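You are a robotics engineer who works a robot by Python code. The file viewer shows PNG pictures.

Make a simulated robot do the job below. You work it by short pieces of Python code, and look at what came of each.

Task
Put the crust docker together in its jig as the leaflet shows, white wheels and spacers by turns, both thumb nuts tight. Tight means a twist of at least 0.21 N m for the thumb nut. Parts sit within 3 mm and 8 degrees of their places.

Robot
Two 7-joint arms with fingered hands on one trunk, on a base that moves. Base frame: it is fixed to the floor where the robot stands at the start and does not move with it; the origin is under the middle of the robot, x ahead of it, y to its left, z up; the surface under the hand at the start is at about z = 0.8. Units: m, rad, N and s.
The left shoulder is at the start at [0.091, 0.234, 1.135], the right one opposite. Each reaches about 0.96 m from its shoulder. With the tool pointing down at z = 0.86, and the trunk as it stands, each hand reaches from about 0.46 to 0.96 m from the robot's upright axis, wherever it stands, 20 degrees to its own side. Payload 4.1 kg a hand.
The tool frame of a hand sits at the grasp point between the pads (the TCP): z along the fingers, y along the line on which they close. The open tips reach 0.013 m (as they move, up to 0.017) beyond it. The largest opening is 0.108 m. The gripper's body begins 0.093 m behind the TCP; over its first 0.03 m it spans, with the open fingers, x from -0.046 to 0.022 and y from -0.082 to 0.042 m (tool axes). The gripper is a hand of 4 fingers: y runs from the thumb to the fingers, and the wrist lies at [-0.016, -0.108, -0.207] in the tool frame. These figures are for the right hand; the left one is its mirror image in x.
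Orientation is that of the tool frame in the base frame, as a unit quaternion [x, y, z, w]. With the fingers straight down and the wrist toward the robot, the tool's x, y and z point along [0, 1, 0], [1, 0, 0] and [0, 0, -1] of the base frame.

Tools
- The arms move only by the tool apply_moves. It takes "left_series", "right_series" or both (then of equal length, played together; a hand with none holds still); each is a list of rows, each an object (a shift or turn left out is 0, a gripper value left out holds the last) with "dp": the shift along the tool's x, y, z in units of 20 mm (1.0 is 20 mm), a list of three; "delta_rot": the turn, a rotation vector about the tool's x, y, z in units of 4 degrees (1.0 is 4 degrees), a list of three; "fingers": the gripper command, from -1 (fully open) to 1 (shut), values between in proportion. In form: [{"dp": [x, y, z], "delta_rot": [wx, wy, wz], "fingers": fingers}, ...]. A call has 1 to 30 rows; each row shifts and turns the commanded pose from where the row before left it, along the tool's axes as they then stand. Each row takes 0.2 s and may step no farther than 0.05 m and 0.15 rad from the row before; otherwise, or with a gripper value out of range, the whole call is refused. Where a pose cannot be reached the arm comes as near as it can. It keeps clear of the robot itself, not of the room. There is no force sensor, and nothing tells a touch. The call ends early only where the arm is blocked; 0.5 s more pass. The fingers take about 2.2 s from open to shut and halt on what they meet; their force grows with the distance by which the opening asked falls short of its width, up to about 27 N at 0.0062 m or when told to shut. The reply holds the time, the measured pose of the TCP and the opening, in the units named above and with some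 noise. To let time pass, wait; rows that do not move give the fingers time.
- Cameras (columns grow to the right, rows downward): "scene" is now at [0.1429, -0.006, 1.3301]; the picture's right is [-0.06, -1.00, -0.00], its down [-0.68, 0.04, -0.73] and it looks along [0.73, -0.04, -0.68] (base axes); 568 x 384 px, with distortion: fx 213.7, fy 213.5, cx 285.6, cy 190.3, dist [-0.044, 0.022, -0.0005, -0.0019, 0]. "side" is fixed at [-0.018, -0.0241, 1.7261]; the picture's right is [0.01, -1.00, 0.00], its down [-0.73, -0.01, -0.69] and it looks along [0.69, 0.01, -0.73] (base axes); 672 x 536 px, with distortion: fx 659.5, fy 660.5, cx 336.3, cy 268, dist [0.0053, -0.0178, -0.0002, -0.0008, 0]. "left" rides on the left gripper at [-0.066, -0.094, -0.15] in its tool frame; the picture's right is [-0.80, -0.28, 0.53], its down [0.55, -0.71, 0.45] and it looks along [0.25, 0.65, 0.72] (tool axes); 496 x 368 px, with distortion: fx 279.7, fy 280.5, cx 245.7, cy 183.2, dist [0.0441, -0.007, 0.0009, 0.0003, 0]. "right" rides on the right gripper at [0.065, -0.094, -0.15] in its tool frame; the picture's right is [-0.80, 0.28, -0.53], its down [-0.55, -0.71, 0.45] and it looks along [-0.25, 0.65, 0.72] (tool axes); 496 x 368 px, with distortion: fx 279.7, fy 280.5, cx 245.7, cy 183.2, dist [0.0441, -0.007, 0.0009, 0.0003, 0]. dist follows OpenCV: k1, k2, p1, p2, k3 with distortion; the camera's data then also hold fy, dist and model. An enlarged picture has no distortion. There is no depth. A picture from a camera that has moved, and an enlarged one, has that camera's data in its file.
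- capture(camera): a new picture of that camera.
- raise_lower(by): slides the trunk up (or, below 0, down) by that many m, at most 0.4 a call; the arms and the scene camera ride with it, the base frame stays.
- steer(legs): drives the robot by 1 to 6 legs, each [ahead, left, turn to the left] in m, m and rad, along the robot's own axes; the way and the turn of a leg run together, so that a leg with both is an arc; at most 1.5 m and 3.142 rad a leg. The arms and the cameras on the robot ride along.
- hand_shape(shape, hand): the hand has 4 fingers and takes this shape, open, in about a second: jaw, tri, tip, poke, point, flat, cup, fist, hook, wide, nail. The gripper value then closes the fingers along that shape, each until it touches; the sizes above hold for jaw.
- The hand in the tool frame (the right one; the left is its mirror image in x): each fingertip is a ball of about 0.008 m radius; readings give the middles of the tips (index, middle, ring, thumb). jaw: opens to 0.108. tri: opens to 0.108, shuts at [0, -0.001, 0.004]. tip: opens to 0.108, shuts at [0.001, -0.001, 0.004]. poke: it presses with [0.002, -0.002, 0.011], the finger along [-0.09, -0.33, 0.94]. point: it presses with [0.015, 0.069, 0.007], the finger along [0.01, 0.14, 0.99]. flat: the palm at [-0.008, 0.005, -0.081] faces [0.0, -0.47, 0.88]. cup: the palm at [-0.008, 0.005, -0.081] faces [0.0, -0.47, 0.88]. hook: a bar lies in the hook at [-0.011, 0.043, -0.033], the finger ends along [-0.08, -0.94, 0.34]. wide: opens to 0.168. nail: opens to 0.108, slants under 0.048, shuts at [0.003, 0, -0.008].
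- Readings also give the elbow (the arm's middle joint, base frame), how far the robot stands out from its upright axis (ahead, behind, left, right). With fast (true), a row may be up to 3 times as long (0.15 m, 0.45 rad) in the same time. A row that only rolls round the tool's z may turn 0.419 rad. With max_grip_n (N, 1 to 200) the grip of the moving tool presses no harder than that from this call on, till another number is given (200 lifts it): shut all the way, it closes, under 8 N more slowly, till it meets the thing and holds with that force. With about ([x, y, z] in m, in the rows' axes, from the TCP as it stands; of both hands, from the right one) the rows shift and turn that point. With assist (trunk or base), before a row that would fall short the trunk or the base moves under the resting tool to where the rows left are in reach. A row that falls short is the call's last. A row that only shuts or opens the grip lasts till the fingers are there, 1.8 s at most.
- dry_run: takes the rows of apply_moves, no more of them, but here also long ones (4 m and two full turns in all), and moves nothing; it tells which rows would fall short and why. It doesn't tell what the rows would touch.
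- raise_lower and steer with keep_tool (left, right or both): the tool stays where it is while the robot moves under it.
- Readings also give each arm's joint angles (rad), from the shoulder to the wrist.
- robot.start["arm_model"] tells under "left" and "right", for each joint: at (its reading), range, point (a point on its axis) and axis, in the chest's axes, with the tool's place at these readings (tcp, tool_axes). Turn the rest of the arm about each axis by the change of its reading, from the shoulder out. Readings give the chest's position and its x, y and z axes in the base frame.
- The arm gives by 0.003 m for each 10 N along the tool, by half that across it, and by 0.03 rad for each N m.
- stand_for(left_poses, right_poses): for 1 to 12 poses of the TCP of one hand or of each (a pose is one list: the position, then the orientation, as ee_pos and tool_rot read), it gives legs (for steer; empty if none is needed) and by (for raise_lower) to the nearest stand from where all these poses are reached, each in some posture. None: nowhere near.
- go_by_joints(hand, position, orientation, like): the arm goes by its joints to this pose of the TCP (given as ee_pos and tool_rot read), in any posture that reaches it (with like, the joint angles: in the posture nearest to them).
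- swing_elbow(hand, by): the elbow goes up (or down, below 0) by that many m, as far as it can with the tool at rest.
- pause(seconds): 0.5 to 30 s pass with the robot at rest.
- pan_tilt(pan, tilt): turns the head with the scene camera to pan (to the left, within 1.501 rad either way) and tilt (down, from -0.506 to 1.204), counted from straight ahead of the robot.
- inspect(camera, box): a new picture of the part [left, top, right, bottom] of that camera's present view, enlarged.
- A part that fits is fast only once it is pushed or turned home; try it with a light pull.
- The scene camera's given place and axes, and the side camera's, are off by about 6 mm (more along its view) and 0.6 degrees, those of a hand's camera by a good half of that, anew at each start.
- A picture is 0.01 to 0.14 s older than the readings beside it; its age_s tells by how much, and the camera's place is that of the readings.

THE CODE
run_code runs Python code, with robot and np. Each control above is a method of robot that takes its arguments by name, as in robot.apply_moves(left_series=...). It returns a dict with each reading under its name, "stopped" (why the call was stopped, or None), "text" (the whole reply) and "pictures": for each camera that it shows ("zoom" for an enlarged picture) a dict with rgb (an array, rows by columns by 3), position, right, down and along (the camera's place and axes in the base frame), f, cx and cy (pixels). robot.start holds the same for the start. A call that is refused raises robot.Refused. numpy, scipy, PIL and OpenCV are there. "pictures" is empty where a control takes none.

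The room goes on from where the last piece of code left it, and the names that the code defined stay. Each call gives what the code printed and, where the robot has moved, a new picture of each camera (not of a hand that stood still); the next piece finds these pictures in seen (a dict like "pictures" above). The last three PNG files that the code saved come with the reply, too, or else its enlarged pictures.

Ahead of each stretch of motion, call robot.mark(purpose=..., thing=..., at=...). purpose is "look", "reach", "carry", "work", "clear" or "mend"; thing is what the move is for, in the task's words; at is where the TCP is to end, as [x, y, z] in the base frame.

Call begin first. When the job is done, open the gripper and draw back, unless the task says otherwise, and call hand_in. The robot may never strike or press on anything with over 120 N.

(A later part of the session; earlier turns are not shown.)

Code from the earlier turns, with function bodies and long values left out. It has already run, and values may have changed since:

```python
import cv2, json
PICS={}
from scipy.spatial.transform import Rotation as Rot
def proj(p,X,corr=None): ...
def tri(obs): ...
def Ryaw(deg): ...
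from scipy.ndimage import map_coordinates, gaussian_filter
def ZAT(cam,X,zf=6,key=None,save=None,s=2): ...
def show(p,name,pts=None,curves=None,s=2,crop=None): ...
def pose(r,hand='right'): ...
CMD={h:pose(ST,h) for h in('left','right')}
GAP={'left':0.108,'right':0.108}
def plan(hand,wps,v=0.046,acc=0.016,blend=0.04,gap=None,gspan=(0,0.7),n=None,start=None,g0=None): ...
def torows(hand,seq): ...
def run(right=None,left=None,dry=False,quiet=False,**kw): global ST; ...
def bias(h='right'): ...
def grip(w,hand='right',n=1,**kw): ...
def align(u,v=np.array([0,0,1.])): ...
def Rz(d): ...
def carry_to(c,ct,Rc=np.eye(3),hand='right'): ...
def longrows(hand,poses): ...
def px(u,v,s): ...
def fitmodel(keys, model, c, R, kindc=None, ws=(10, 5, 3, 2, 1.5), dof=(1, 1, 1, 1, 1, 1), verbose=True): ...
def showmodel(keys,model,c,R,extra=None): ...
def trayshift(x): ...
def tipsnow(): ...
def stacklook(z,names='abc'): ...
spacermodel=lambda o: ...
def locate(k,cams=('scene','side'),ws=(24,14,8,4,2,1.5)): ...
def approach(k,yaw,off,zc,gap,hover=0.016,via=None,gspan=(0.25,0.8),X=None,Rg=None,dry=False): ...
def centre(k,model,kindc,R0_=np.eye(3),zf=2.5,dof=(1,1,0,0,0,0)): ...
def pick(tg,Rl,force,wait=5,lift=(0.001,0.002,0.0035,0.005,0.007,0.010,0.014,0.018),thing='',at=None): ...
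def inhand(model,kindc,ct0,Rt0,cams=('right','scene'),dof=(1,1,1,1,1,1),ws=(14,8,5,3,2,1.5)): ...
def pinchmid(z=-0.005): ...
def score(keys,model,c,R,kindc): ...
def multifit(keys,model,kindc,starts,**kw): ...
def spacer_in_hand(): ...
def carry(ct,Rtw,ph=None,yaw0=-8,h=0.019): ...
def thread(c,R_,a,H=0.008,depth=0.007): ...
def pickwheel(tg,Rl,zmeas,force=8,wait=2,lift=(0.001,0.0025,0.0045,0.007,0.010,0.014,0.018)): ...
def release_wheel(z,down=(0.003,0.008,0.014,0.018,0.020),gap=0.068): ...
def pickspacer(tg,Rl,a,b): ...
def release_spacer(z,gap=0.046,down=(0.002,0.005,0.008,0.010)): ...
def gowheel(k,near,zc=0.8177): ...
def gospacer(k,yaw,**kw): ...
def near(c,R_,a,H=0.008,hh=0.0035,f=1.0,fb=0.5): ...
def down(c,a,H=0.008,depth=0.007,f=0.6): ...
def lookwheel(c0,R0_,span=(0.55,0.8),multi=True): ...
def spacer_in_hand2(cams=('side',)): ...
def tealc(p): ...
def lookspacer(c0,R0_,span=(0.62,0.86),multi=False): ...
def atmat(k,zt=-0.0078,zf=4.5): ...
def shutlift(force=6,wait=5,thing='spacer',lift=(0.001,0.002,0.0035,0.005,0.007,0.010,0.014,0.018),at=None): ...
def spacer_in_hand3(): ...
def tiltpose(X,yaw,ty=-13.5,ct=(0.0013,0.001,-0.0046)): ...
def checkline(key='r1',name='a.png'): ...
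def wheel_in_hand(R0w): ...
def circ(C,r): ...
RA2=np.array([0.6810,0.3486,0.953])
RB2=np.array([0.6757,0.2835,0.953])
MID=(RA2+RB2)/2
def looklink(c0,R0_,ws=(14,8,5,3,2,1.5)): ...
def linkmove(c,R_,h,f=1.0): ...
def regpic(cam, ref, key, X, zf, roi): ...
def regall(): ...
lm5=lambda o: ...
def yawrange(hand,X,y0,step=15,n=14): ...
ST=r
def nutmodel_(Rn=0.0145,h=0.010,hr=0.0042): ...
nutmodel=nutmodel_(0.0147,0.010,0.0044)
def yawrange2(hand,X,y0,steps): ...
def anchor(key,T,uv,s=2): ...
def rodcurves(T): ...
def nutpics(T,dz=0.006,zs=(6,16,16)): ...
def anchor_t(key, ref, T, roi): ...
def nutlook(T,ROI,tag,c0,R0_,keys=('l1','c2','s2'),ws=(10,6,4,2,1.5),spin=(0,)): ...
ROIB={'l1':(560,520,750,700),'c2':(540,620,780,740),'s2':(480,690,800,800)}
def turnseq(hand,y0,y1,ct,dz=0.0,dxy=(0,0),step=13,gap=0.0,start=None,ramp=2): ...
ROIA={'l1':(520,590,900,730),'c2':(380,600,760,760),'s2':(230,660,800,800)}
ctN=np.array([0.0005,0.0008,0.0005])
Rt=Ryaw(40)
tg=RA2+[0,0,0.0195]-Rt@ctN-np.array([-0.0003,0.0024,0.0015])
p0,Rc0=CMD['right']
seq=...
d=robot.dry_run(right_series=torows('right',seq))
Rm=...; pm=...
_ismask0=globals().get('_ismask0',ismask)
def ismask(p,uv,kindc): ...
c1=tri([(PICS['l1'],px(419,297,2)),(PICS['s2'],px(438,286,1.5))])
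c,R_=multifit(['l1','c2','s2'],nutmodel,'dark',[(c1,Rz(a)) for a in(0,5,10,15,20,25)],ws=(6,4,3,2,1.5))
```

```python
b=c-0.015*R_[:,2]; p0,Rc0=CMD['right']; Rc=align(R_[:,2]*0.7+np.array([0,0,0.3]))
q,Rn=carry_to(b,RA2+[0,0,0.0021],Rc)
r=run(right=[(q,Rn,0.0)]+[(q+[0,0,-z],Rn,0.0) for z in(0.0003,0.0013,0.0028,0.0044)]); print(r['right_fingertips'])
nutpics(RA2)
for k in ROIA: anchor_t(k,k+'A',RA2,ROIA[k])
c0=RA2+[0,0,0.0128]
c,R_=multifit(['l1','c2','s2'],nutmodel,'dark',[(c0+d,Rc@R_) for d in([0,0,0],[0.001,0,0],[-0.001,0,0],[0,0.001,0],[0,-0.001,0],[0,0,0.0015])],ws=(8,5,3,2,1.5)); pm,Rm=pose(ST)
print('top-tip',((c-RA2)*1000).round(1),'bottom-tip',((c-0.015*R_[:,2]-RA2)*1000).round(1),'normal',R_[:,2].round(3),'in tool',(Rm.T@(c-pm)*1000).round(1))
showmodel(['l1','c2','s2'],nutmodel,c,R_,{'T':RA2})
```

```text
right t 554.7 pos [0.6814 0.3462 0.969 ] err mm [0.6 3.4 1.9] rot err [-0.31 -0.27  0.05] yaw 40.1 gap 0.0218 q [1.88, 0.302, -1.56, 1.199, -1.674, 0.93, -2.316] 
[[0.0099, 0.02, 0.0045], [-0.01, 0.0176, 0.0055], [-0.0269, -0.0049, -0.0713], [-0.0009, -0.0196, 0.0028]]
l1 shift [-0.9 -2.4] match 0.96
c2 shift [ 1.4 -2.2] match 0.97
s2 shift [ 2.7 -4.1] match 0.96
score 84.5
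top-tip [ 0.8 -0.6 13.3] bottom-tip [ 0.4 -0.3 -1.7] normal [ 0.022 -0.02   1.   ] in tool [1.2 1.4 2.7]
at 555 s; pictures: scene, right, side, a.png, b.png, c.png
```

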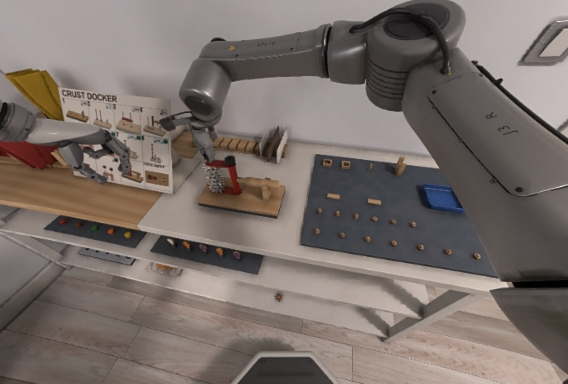

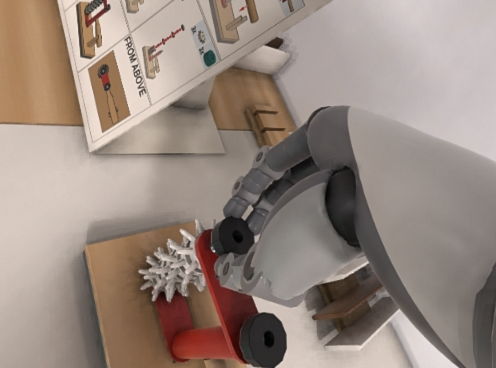

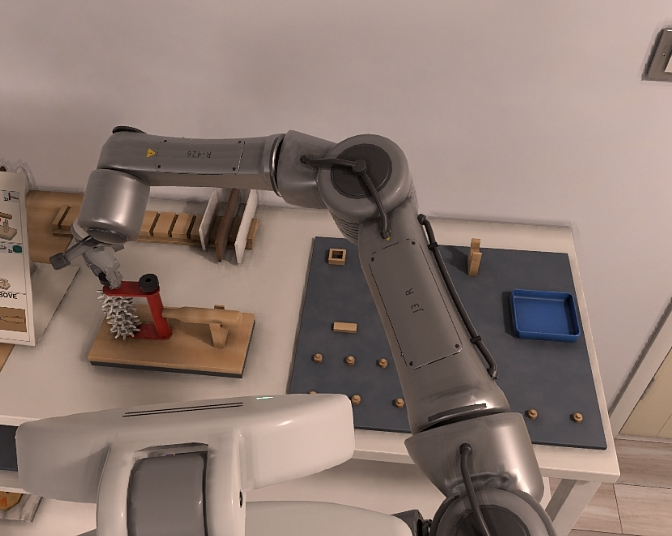

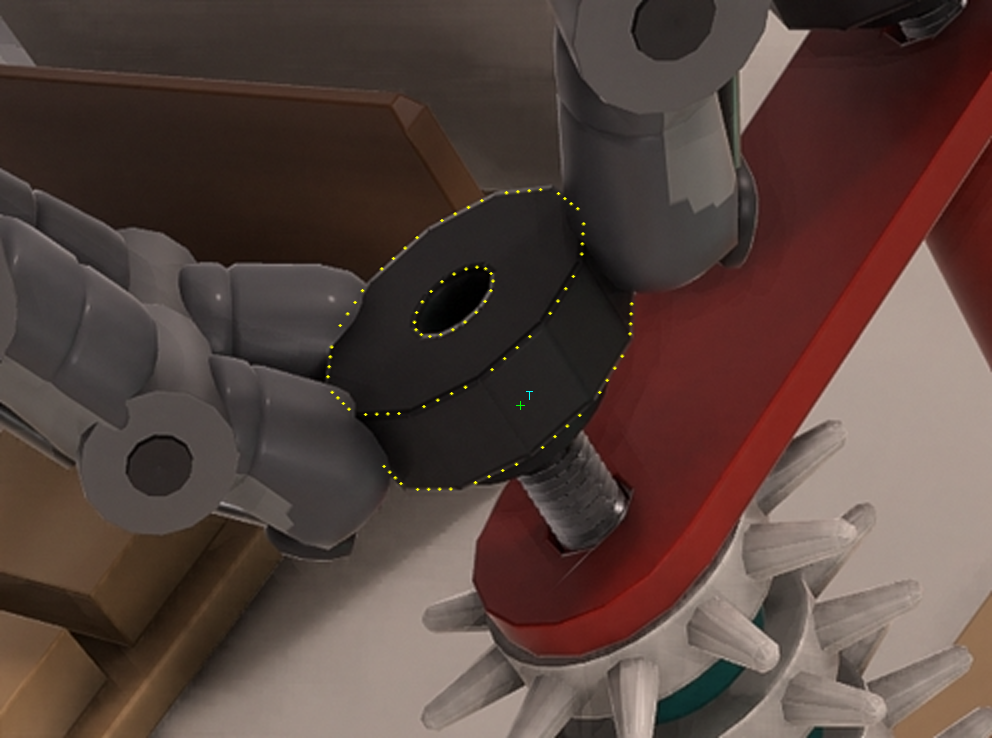

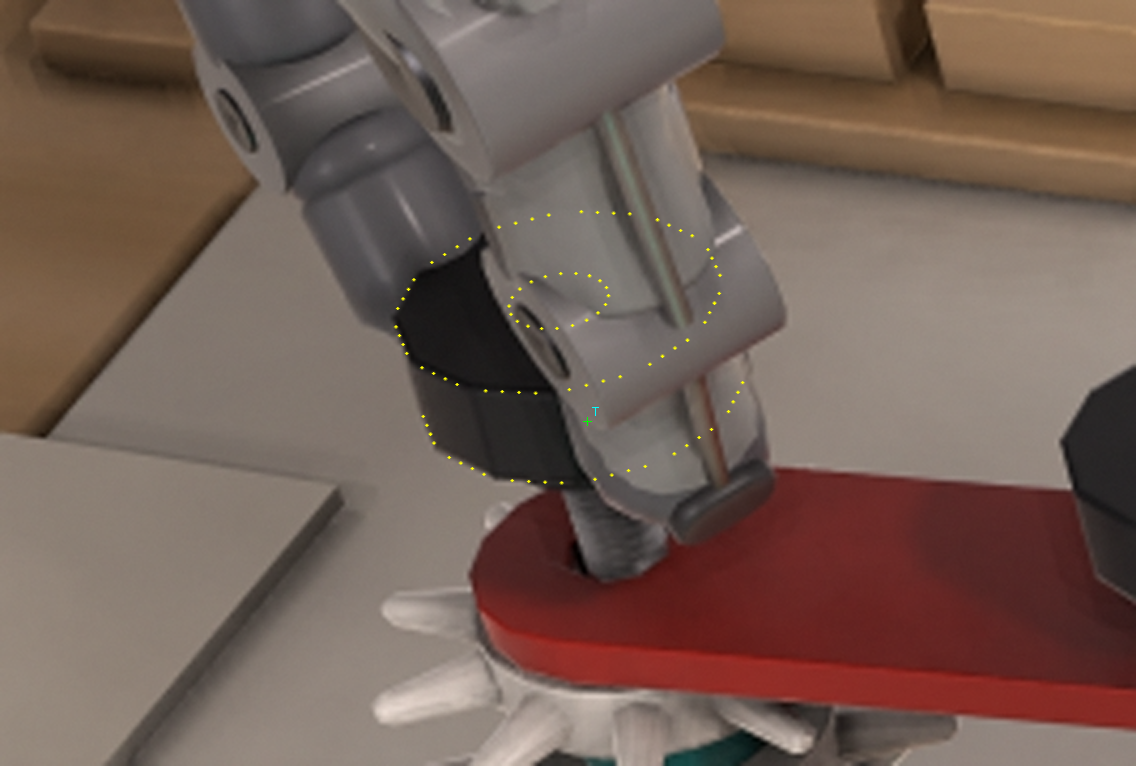

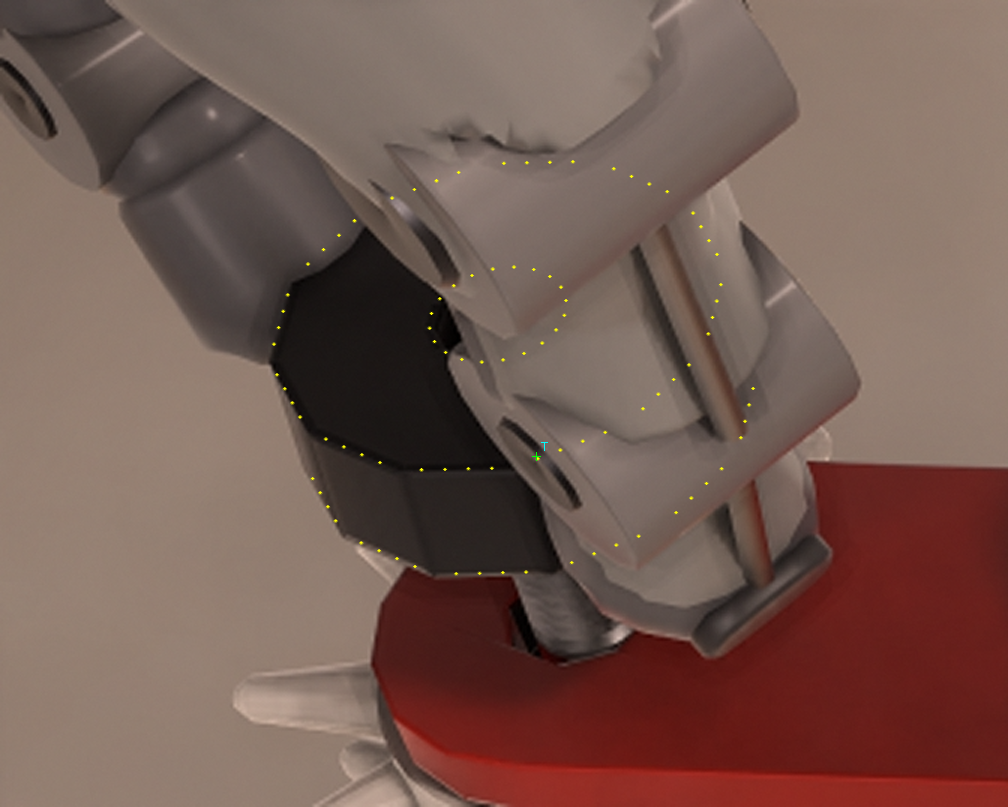

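```python
ctN=np.array([0.0014,0.0011,0.001])
robot.mark(purpose='work',thing='second thumb nut',at=[float(RA2[0]),float(RA2[1]),0.961])
p0,Rc0=CMD['right']; q,Rn=carry_to(c,c+[-0.0005,0.0004,-0.0053],Ryaw(40)@Rc0.T)
s1=plan('right',[(q,Rn)],v=0.002,acc=0.002)
s2=turnseq('right',40,-40,ctN,dz=-0.0008,dxy=(-0.0006,0.0003),start=(q,Rn))
d=robot.dry_run(right_series=torows('right',s1+s2)); print(len(s1),len(s2),d['text'][:200])
if 'every row' in d['text']:
    r=run(right=s1+s2); print(r['right_fingertips'])
    nutpics(RA2)
    for k in ROIA: anchor_t(k,k+'A',RA2,ROIA[k])
    c0=RA2+[0,0,0.008]
    c,R_=multifit(['l1','c2','s2'],nutmodel,'dark',[(c0+d,Rz(a)) for a in(0,7,15,22) for d in([0,0,0],[0,0,0.0012])],ws=(10,6,3,2,1.5)); pm,Rm=pose(ST)
    print('top-tip',((c-RA2)*1000).round(1),'normal',R_[:,2].round(3),'phase %.1f'%(np.degrees(np.arctan2(R_[1,0],R_[0,0]))%30),'in tool',(Rm.T@(c-pm)*1000).round(1))
    showmodel(['l1','c2','s2'],nutmodel,c,R_,{'T':RA2})
```

```text
5 9 every row is in reach
right fingertips at the last pose, as now bent (base frame): [[0.699, 0.343, 0.958], [0.686, 0.329, 0.957], [0.656, 0.331, 1.033], [0.662, 0.36, 0.959]]
right t 558.0 pos [0.6768 0.3486 0.9623] err mm [-1.1  3.7  1.3] rot err [-0.16 -0.2  -0.46] yaw -40.5 gap 0.0219 q [1.99, -0.126, -1.651, 0.593, -1.616, 1.676, -1.274] 
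[[0.0091, 0.0188, 0.0043], [-0.0105, 0.0178, 0.0038], [-0.0269, -0.0049, -0.0713], [-0.0009, -0.0196, 0.0028]]
l1 shift [ 0.3 -3.4] match 0.94
c2 shift [ 3.1 -1.8] match 0.95
s2 shift [ -58.4 -408. ] match 0.90
score 63.2
top-tip [-0.6  0.4  7.3] normal [-0.002 -0.032  0.999] phase 26.7 in tool [2.7 2.4 2. ]
at 558 s; pictures: scene, right, side, a.png, b.png, c.png
```

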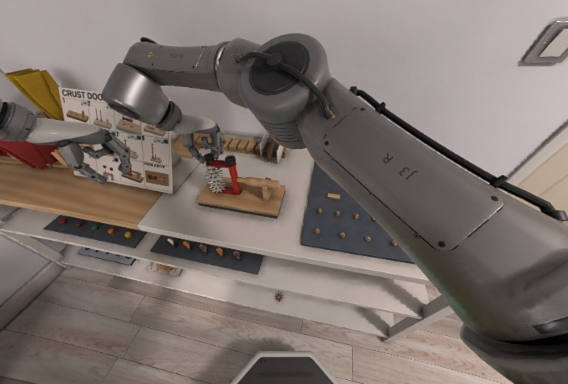

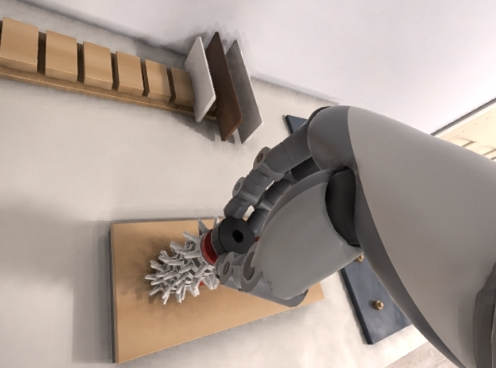

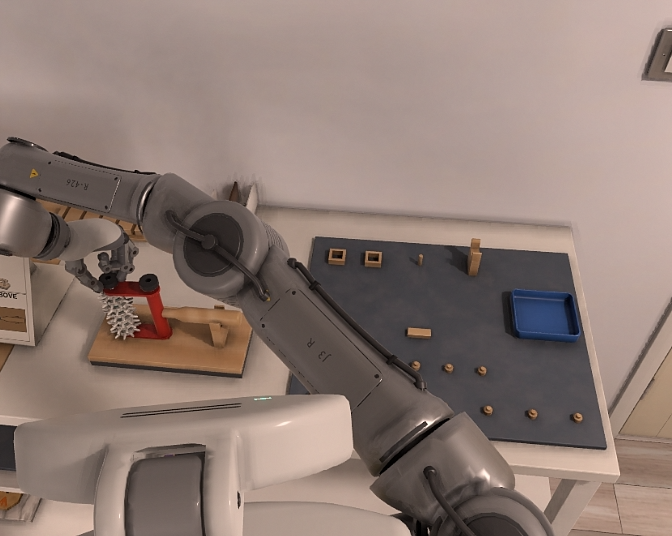

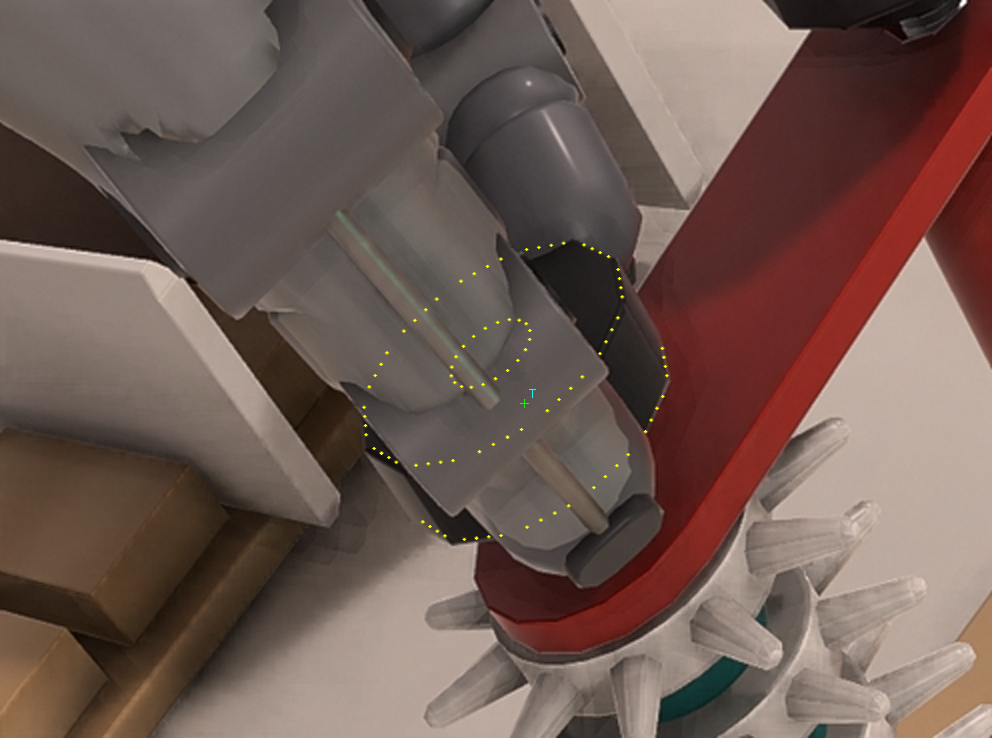

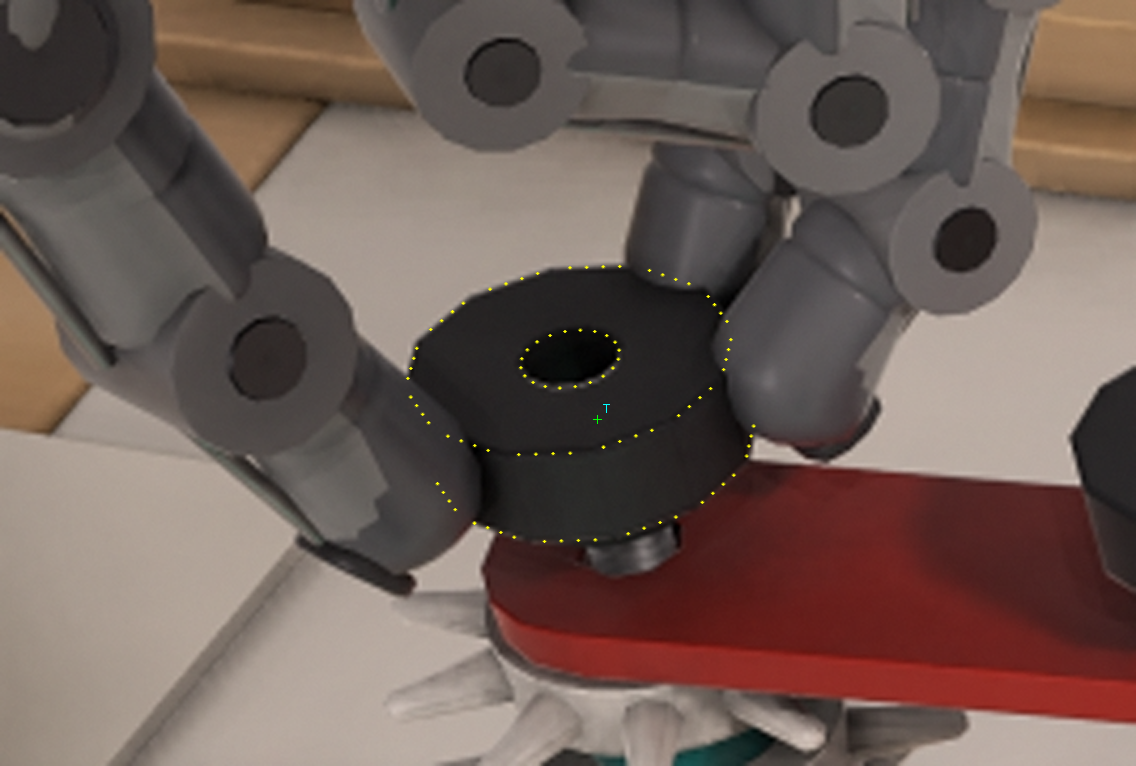

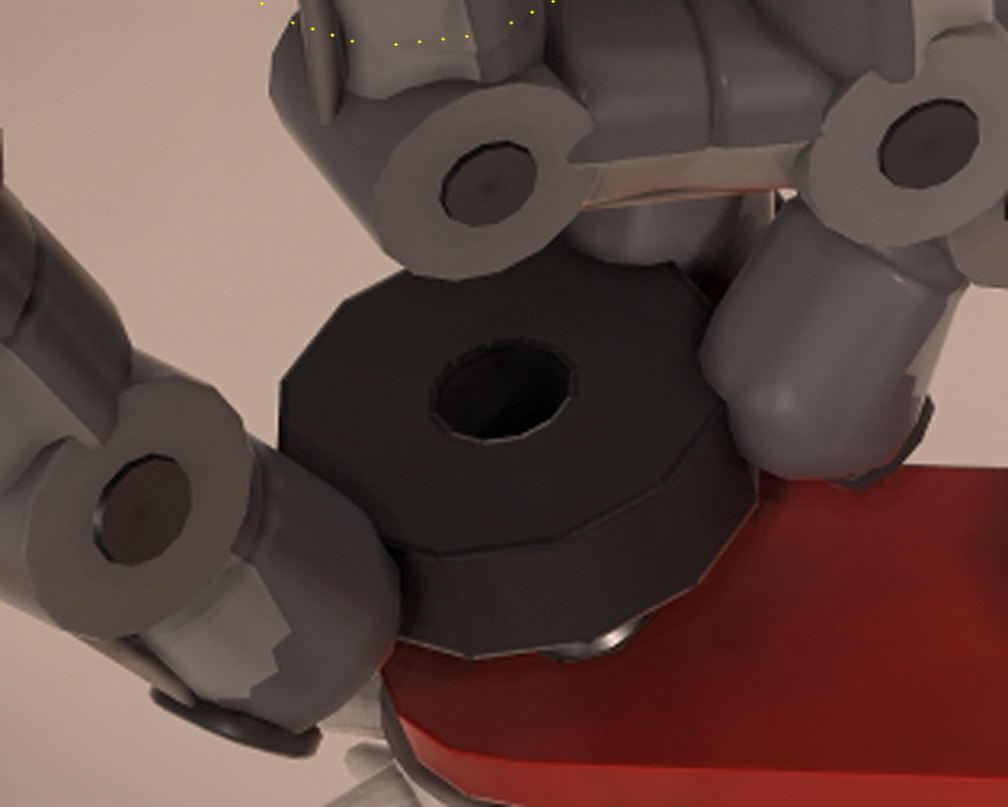

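```python
print(CMD['left'],bias('left'))
def campix(p,R,X,hand='right'):
    m=1 if hand=='right' else -1
    o=p+R@np.array([0.0643*m,-0.0935,-0.1534]); rt=R@np.array([-0.80,0.28*m,-0.53*m]); dn=R@np.array([-0.55*m,-0.71,0.45]); al=R@np.array([-0.25*m,0.65,0.72])
    d=np.array(X)-o; return np.array([245.7+279.7*d@rt/(d@al),183.2+280.5*d@dn/(d@al)]).round(),o.round(3),round(np.degrees(np.arcsin(d[2]/np.linalg.norm(d))),1),round(np.linalg.norm(d),3)
for pos,yaw,tl in[((0.66,0.08,0.93),50,25),((0.68,0.09,0.94),45,30),((0.70,0.09,0.94),40,35),((0.72,0.09,0.94),45,35)]:
    Rq=Ryaw(yaw)@Rot.from_euler('x',-tl,degrees=True).as_matrix(); pos=np.array(pos)
    print(pos,yaw,tl,'z axis',Rq[:,2].round(2),campix(pos,Rq,RB2),campix(pos,Rq,RA2)[0],'wrist',(pos+Rq@[-0.016,-0.108,-0.207]).round(3))
    d=robot.dry_run(right_series=longrows('right',[(CMD['right'][0]+[0,0,0.05],CMD['right'][1]),(pos*[1,1,0]+[0,0.05,1.0],Ryaw(yaw-20)),(pos,Rq)])); print(d['text'][:250])
```

```text
(array([0.54, 0.52, 1.  ]), array([[ 0.5299,  0.848 , -0.    ],
       [ 0.848 , -0.5299, -0.    ],
       [-0.    ,  0.    , -1.    ]])) [-0.0011 -0.0002  0.0012]
[0.66 0.08 0.93] 50 25 z axis [ 0.27  0.32 -0.91] (array([170.,  71.]), array([0.515, 0.007, 1.03 ]), np.float64(-13.4), np.float64(0.329)) [155.  46.] wrist [ 0.553 -0.072  1.072]
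every row is in reach
right fingertips at the last pose, as now bent (base frame): [[0.664, 0.103, 0.936], [0.678, 0.09, 0.935], [0.657, 0.039, 0.994], [0.649, 0.069, 0.92]]
[0.68 0.09 0.94] 45 30 z axis [ 0.35  0.35 -0.87] (array([132.,  79.]), array([0.523, 0.024, 1.026]), np.float64(-13.6), np.float64(0.31)) [113.  52.] wrist [ 0.552 -0.061  1.065]
every row is in reach
right fingertips at the last pose, as now bent (base frame): [[0.686, 0.112, 0.947], [0.698, 0.098, 0.947], [0.67, 0.046, 1.001], [0.669, 0.081, 0.929]]
[0.7  0.09 0.94] 40 35 z axis [ 0.44  0.37 -0.82] (array([91., 72.]), array([0.533, 0.033, 1.012]), np.float64(-11.6), np.float64(0.294)) [67. 44.] wrist [ 0.552 -0.055  1.048]
every row is in reach
right fingertips at the last pose, as now bent (base frame): [[0.707, 0.111, 0.949], [0.718, 0.096, 0.948], [0.682, 0.044, 0.997], [0.688, 0.083, 0.928]]
[0.72 0.09 0.94] 45 35 z axis [ 0.41  0.41 -0.82] (array([86., 69.]), array([0.558, 0.019, 1.012]), np.float64(-11.5), np.float64(0.295)) [69. 44.] wrist [ 0.585 -0.068  1.048]
every row is in reach
right fingertips at the last pose, as now bent (base frame): [[0.725, 0.112, 0.949], [0.738, 0.097, 0.948], [0.706, 0.042, 0.997], [0.709, 0.082, 0.928]]
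at 558 s; pictures: scene, side
```

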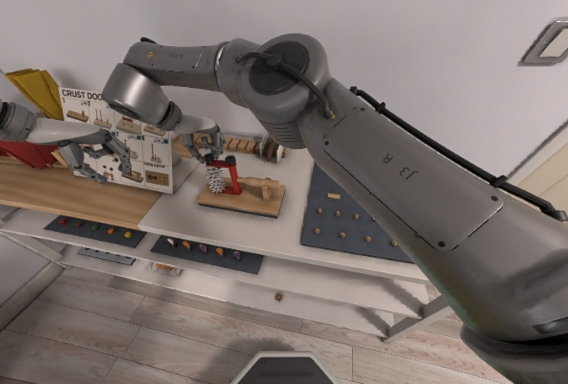

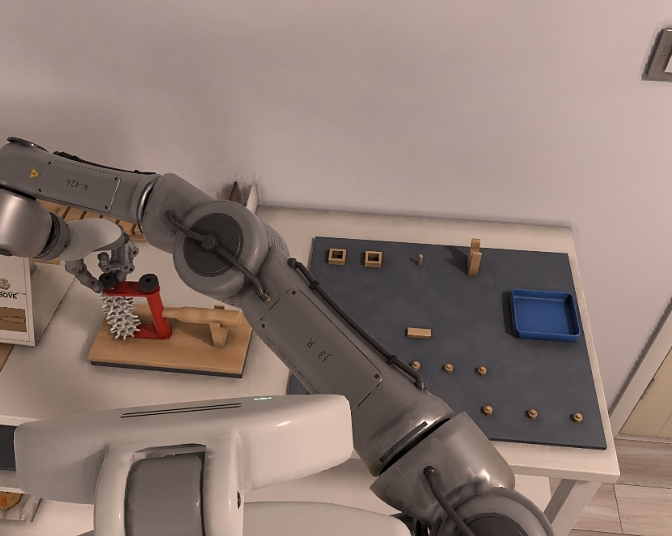

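```python
posR=np.array([0.66,0.07,0.93]); RqR=Ryaw(50)@Rot.from_euler('x',-25,degrees=True).as_matrix()
robot.mark(purpose='clear',thing='second thumb nut',at=[float(v) for v in posR])
r=grip(0.040,n=1)
p0,Rc0=CMD['right']
sR=plan('right',[(p0+[0,0,0.048],Rc0,0.02),(np.array([0.67,0.15,1.0]),Ryaw(22)@Rot.from_euler('x',-10,degrees=True).as_matrix(),0.06),(posR,RqR)])
ctL_=np.array([0.0005,0.0005,0.0])
tgL=RB2+[0,0,0.0085+0.024]-Ryaw(-35)@ctL_-np.array([-0.001,-0.0005,0.0012])
pl,Rl0=CMD['left']
sL=plan('left',[(np.array([0.64,0.35,1.012]),Ryaw(-35),0.05),(tgL+[0,0,0.022],Ryaw(-35),0.02),(tgL,Ryaw(-35))],gap=0.042,gspan=(0,0.5))
k=len(sR)-6
print(len(sR),len(sL))
sL2=[(pl,Rl0,GAP['left'])]*k+sL
N=len(sL2); sR2=sR+[sR[-1]]*(N-len(sR))
for i in range(k,N): print(i,np.linalg.norm(sL2[i][0]-sR2[i][0]).round(3),end='; ')
d=robot.dry_run(right_series=torows('right',sR2),left_series=torows('left',sL2)); print(N,d['text'][:400])
```

```text
right t 559.5 pos [0.677  0.3487 0.9623] err mm [-0.9  3.8  1.3] rot err [-0.11 -0.3  -0.2 ] yaw -40.2 gap 0.039 q [1.99, -0.126, -1.651, 0.593, -1.618, 1.674, -1.276] 
[[0.01, 0.0288, 0.0036], [-0.0099, 0.0266, 0.0057], [-0.0273, -0.0087, -0.0604], [-0.0028, -0.0281, 0.0029]]
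17 10
11 0.399; 12 0.399; 13 0.383; 14 0.357; 15 0.327; 16 0.293; 17 0.258; 18 0.234; 19 0.223; 20 0.221; 21 every row is in reach
left fingertips at the last pose, as now bent (base frame): [[0.689, 0.263, 0.981], [0.699, 0.28, 0.982], [0.685, 0.31, 1.045], [0.657, 0.298, 0.981]]
right fingertips at the last pose, as now bent (base frame): [[0.669, 0.1, 0.94], [0.683, 0.088, 0.938], [0.659, 0.031, 0.983], [0.645, 0.053, 0.917]]
at 560 s; pictures: scene, right, side
```

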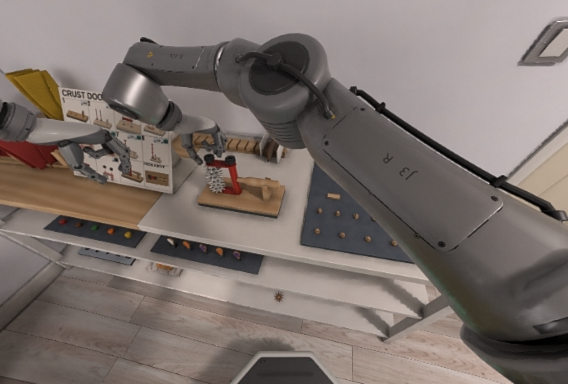

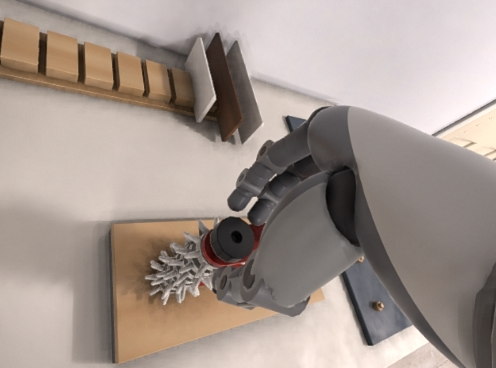

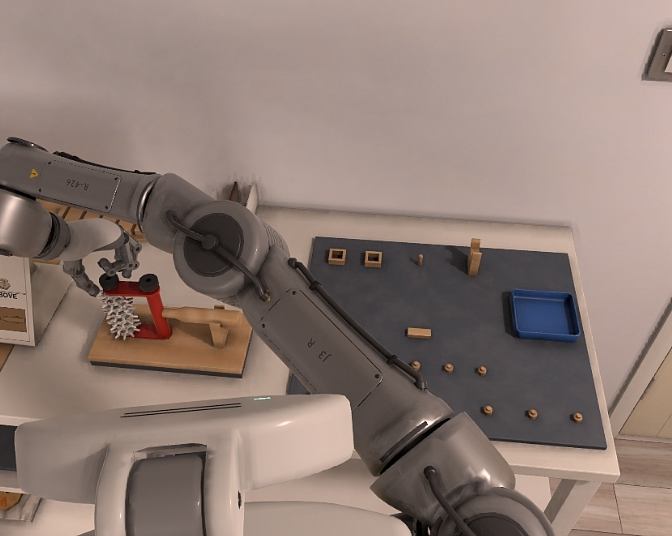

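```python
def anchor_t(key,ref,T,roi,rad=25):
    p,q=PICS[key],PICS[ref]; s=1.5 if p['cam']=='side' else 2
    g=lambda a: cv2.cvtColor(a['rgb'],cv2.COLOR_RGB2GRAY).astype('float32')
    x0,y0,x1,y1=[int(v/s) for v in roi]; m=cv2.matchTemplate(g(p),g(q)[y0:y1,x0:x1],cv2.TM_CCOEFF_NORMED)
    M=np.full_like(m,-1); a,b=max(y0-rad,1),max(x0-rad,1); M[a:min(y0+rad,m.shape[0]-1),b:min(x0+rad,m.shape[1]-1)]=m[a:min(y0+rad,m.shape[0]-1),b:min(x0+rad,m.shape[1]-1)]
    _,mx,_,(u,v)=cv2.minMaxLoc(M)
    du=np.clip(0.5*(m[v,u-1]-m[v,u+1])/(m[v,u-1]-2*m[v,u]+m[v,u+1]),-1,1); dv=np.clip(0.5*(m[v-1,u]-m[v+1,u])/(m[v-1,u]-2*m[v,u]+m[v+1,u]),-1,1)
    d=proj(q,np.array(T))+[u+du-x0,v+dv-y0]-proj(p,np.array(T)); p['cx']+=d[0]; p['cy']+=d[1]; print(key,'shift',d.round(1),'match %.2f'%mx)
for T,ROI,tag,h in((RB2,ROIB,'B',0.0085),(RA2,ROIA,'A',0.0073)):
    nutpics(T)
    for k in ROI: anchor_t(k,k+tag,T,ROI[k])
    c,R_=multifit(['l1','c2','s2'],nutmodel,'dark',[(T+[0,0,h+dz],Rz(a)) for a in(0,7,15,22) for dz in(0,-0.0012)],ws=(10,6,3,2,1.5))
    print(tag,'top-tip',((c-T)*1000).round(1),'normal',R_[:,2].round(3),'phase %.1f'%(np.degrees(np.arctan2(R_[1,0],R_[0,0]))%30))
showmodel(['l1','c2','s2'],nutmodel,c,R_,{'T':RA2})
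```

```text
l1 shift [ 0.2 -1.9] match 0.85
c2 shift [-0.6 -3.2] match 0.96
s2 shift [-1.7  1.1] match 0.92
score 119.0
B top-tip [0.5 0.2 8.4] normal [-0.014 -0.006  1.   ] phase 12.4
l1 shift [ 0.2 -2.6] match 0.93
c2 shift [ 2.4 -1.8] match 0.95
s2 shift [26.5  1.3] match 0.78
score 80.2
A top-tip [-0.   0.7  5.7] normal [0.004 0.005 1.   ] phase 4.6
at 560 s; pictures: a.png, b.png, c.png
```

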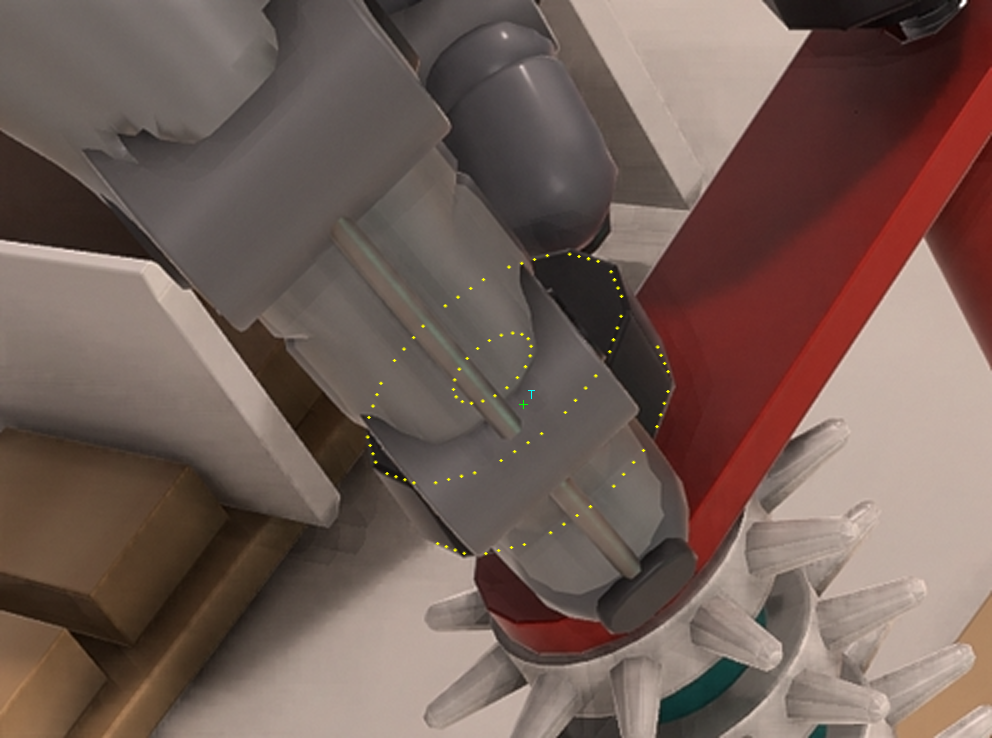

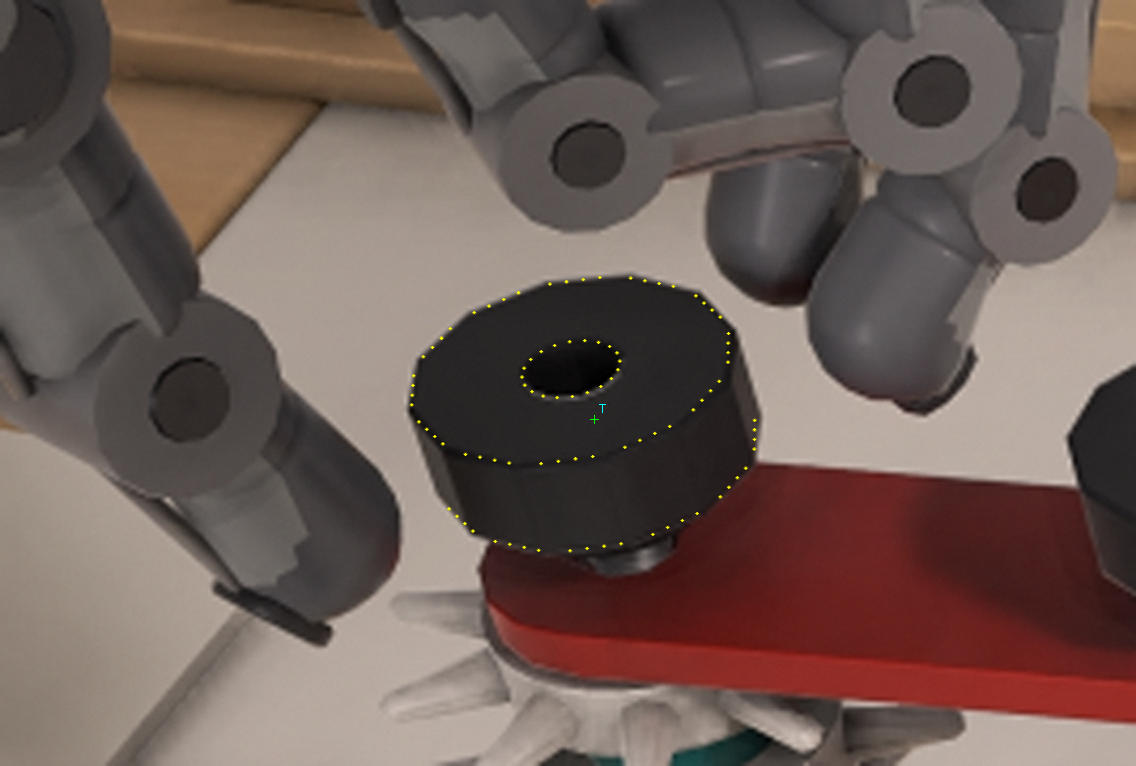

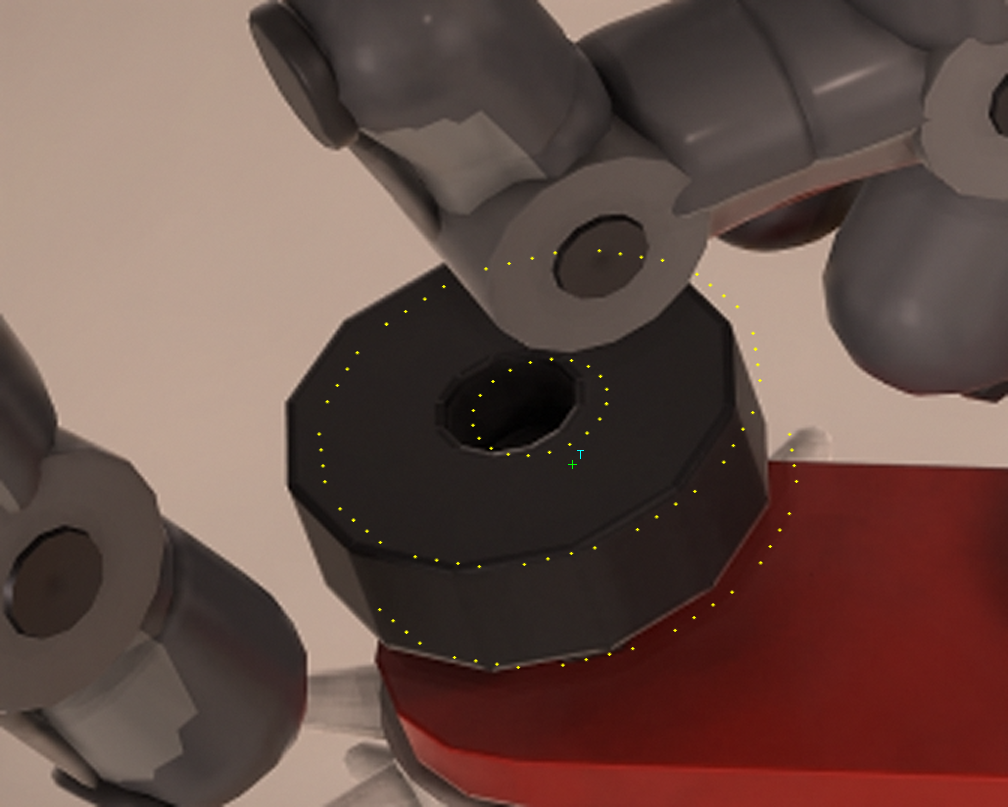

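```python
Xb=RB2*[1,1,0]+[0,0,0.835]; Xm=MID*[1,1,0]+[0,0,0.84]
ZAT('left',[Xb],6,'t1','a.png'); ZAT('side',[Xm],8,'t2','b.png'); ZAT('scene',[Xm+[0,-0.04,0.02]],6,'t3','c.png')
```

```text
at 560 s; pictures: a.png, b.png, c.png
```

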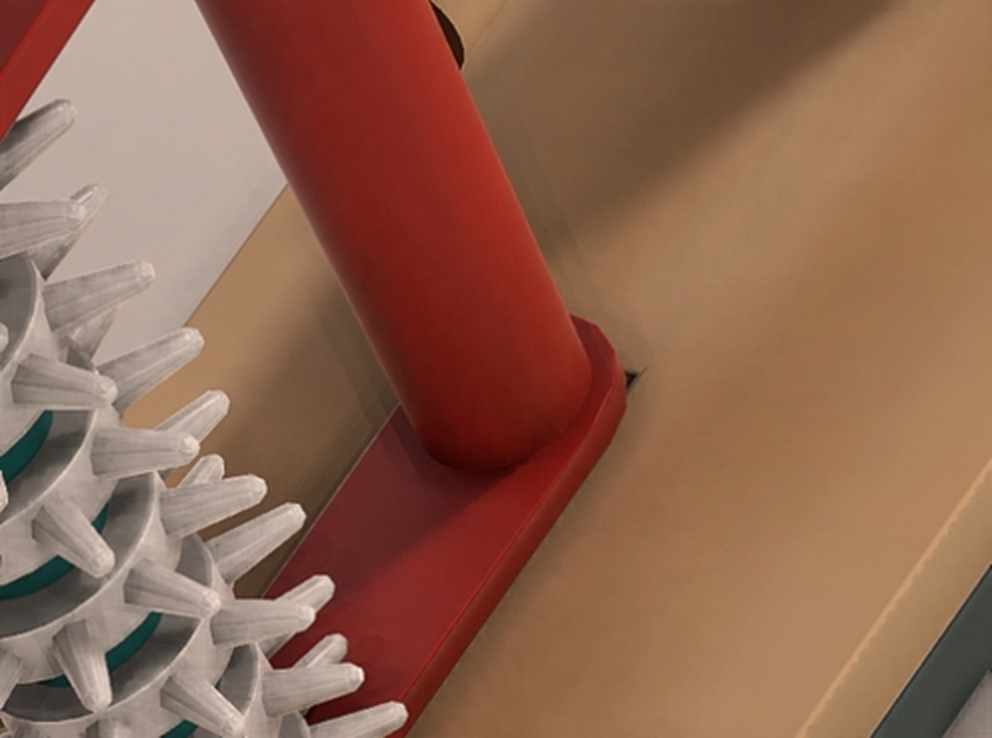

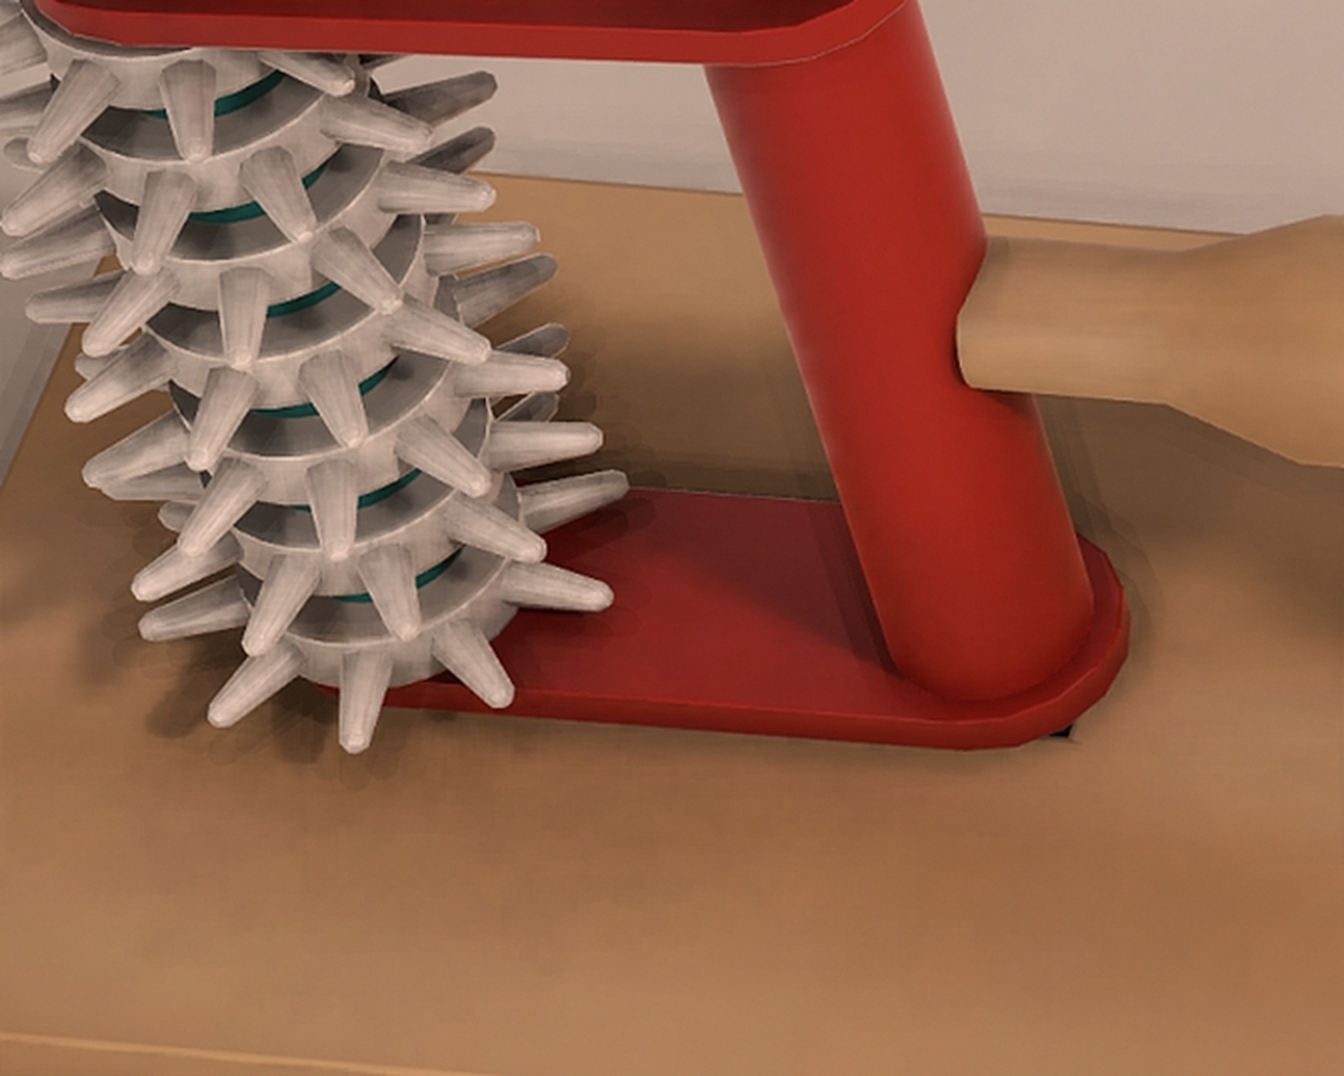

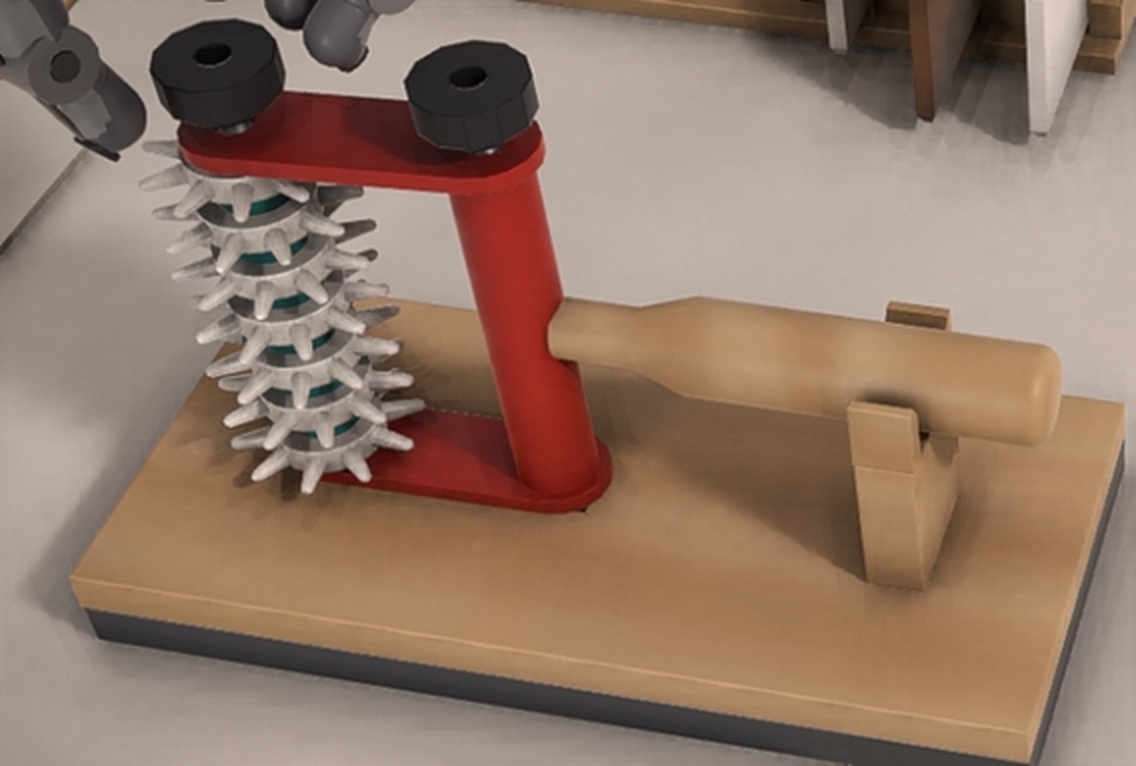

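```python
cB=RB2+[0.0003,0.0001,0.0084]; cA=RA2+[0,0.0005,0.0058]
robot.mark(purpose='reach',thing='thumb nut on the handle rod',at=[float(v) for v in cB])
r=run(right=sR2,left=sL2); print(r['left_fingertips'])
pm,Rm=pose(ST,'left')
ZAT('left',[cB],3,'l1'); ZAT('right',[MID+[0,0,0.0]],5,'r1'); ZAT('scene',[cB],12,'c2'); ZAT('side',[cB],12,'s2')
c,R_=fitmodel(['l1'],nutmodel,cB,Rz(12.4),None,ws=(14,8,5,3,2,1.5),dof=(1,1,0,0,0,0)); print('in tool by hand cam',(Rm.T@(c-pm)*1000).round(1),'by FK',(Rm.T@(cB-pm)*1000).round(1))
showmodel(['l1'],nutmodel,c,R_); show(PICS['r1'],'b.png',{'B':cB,'A':cA}); show(PICS['c2'],'c.png',{'B':cB})
```

```text
right t 564.9 pos [0.6588 0.0729 0.9308] err mm [-1.2  2.9  0.8] rot err [-0.39 -0.24  0.03] yaw 50.2 gap 0.0392 q [1.649, 1.122, -1.637, 2.175, -2.637, 0.562, -1.738] 
left t 564.9 pos [0.6745 0.2829 0.9858] err mm [-1.5 -1.   1.5] rot err [-0.15 -0.21  0.18] yaw -34.8 gap 0.0405 q [2.077, 1.157, -2.231, 1.785, -0.983, 0.407, 3.039] 
[[-0.0096, 0.0275, 0.0038], [0.0098, 0.0297, 0.0033], [0.027, -0.0071, -0.0602], [0.0018, -0.0295, 0.0024]]
c [0.6752 0.2841 0.9614] n [('left', 79)] med res 0.27
in tool by hand cam [ 1.4 -0.2 24.4] by FK [ 1.4  0.7 24.4]
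at 565 s; pictures: scene, right, left, side, a.png, b.png, c.png
```

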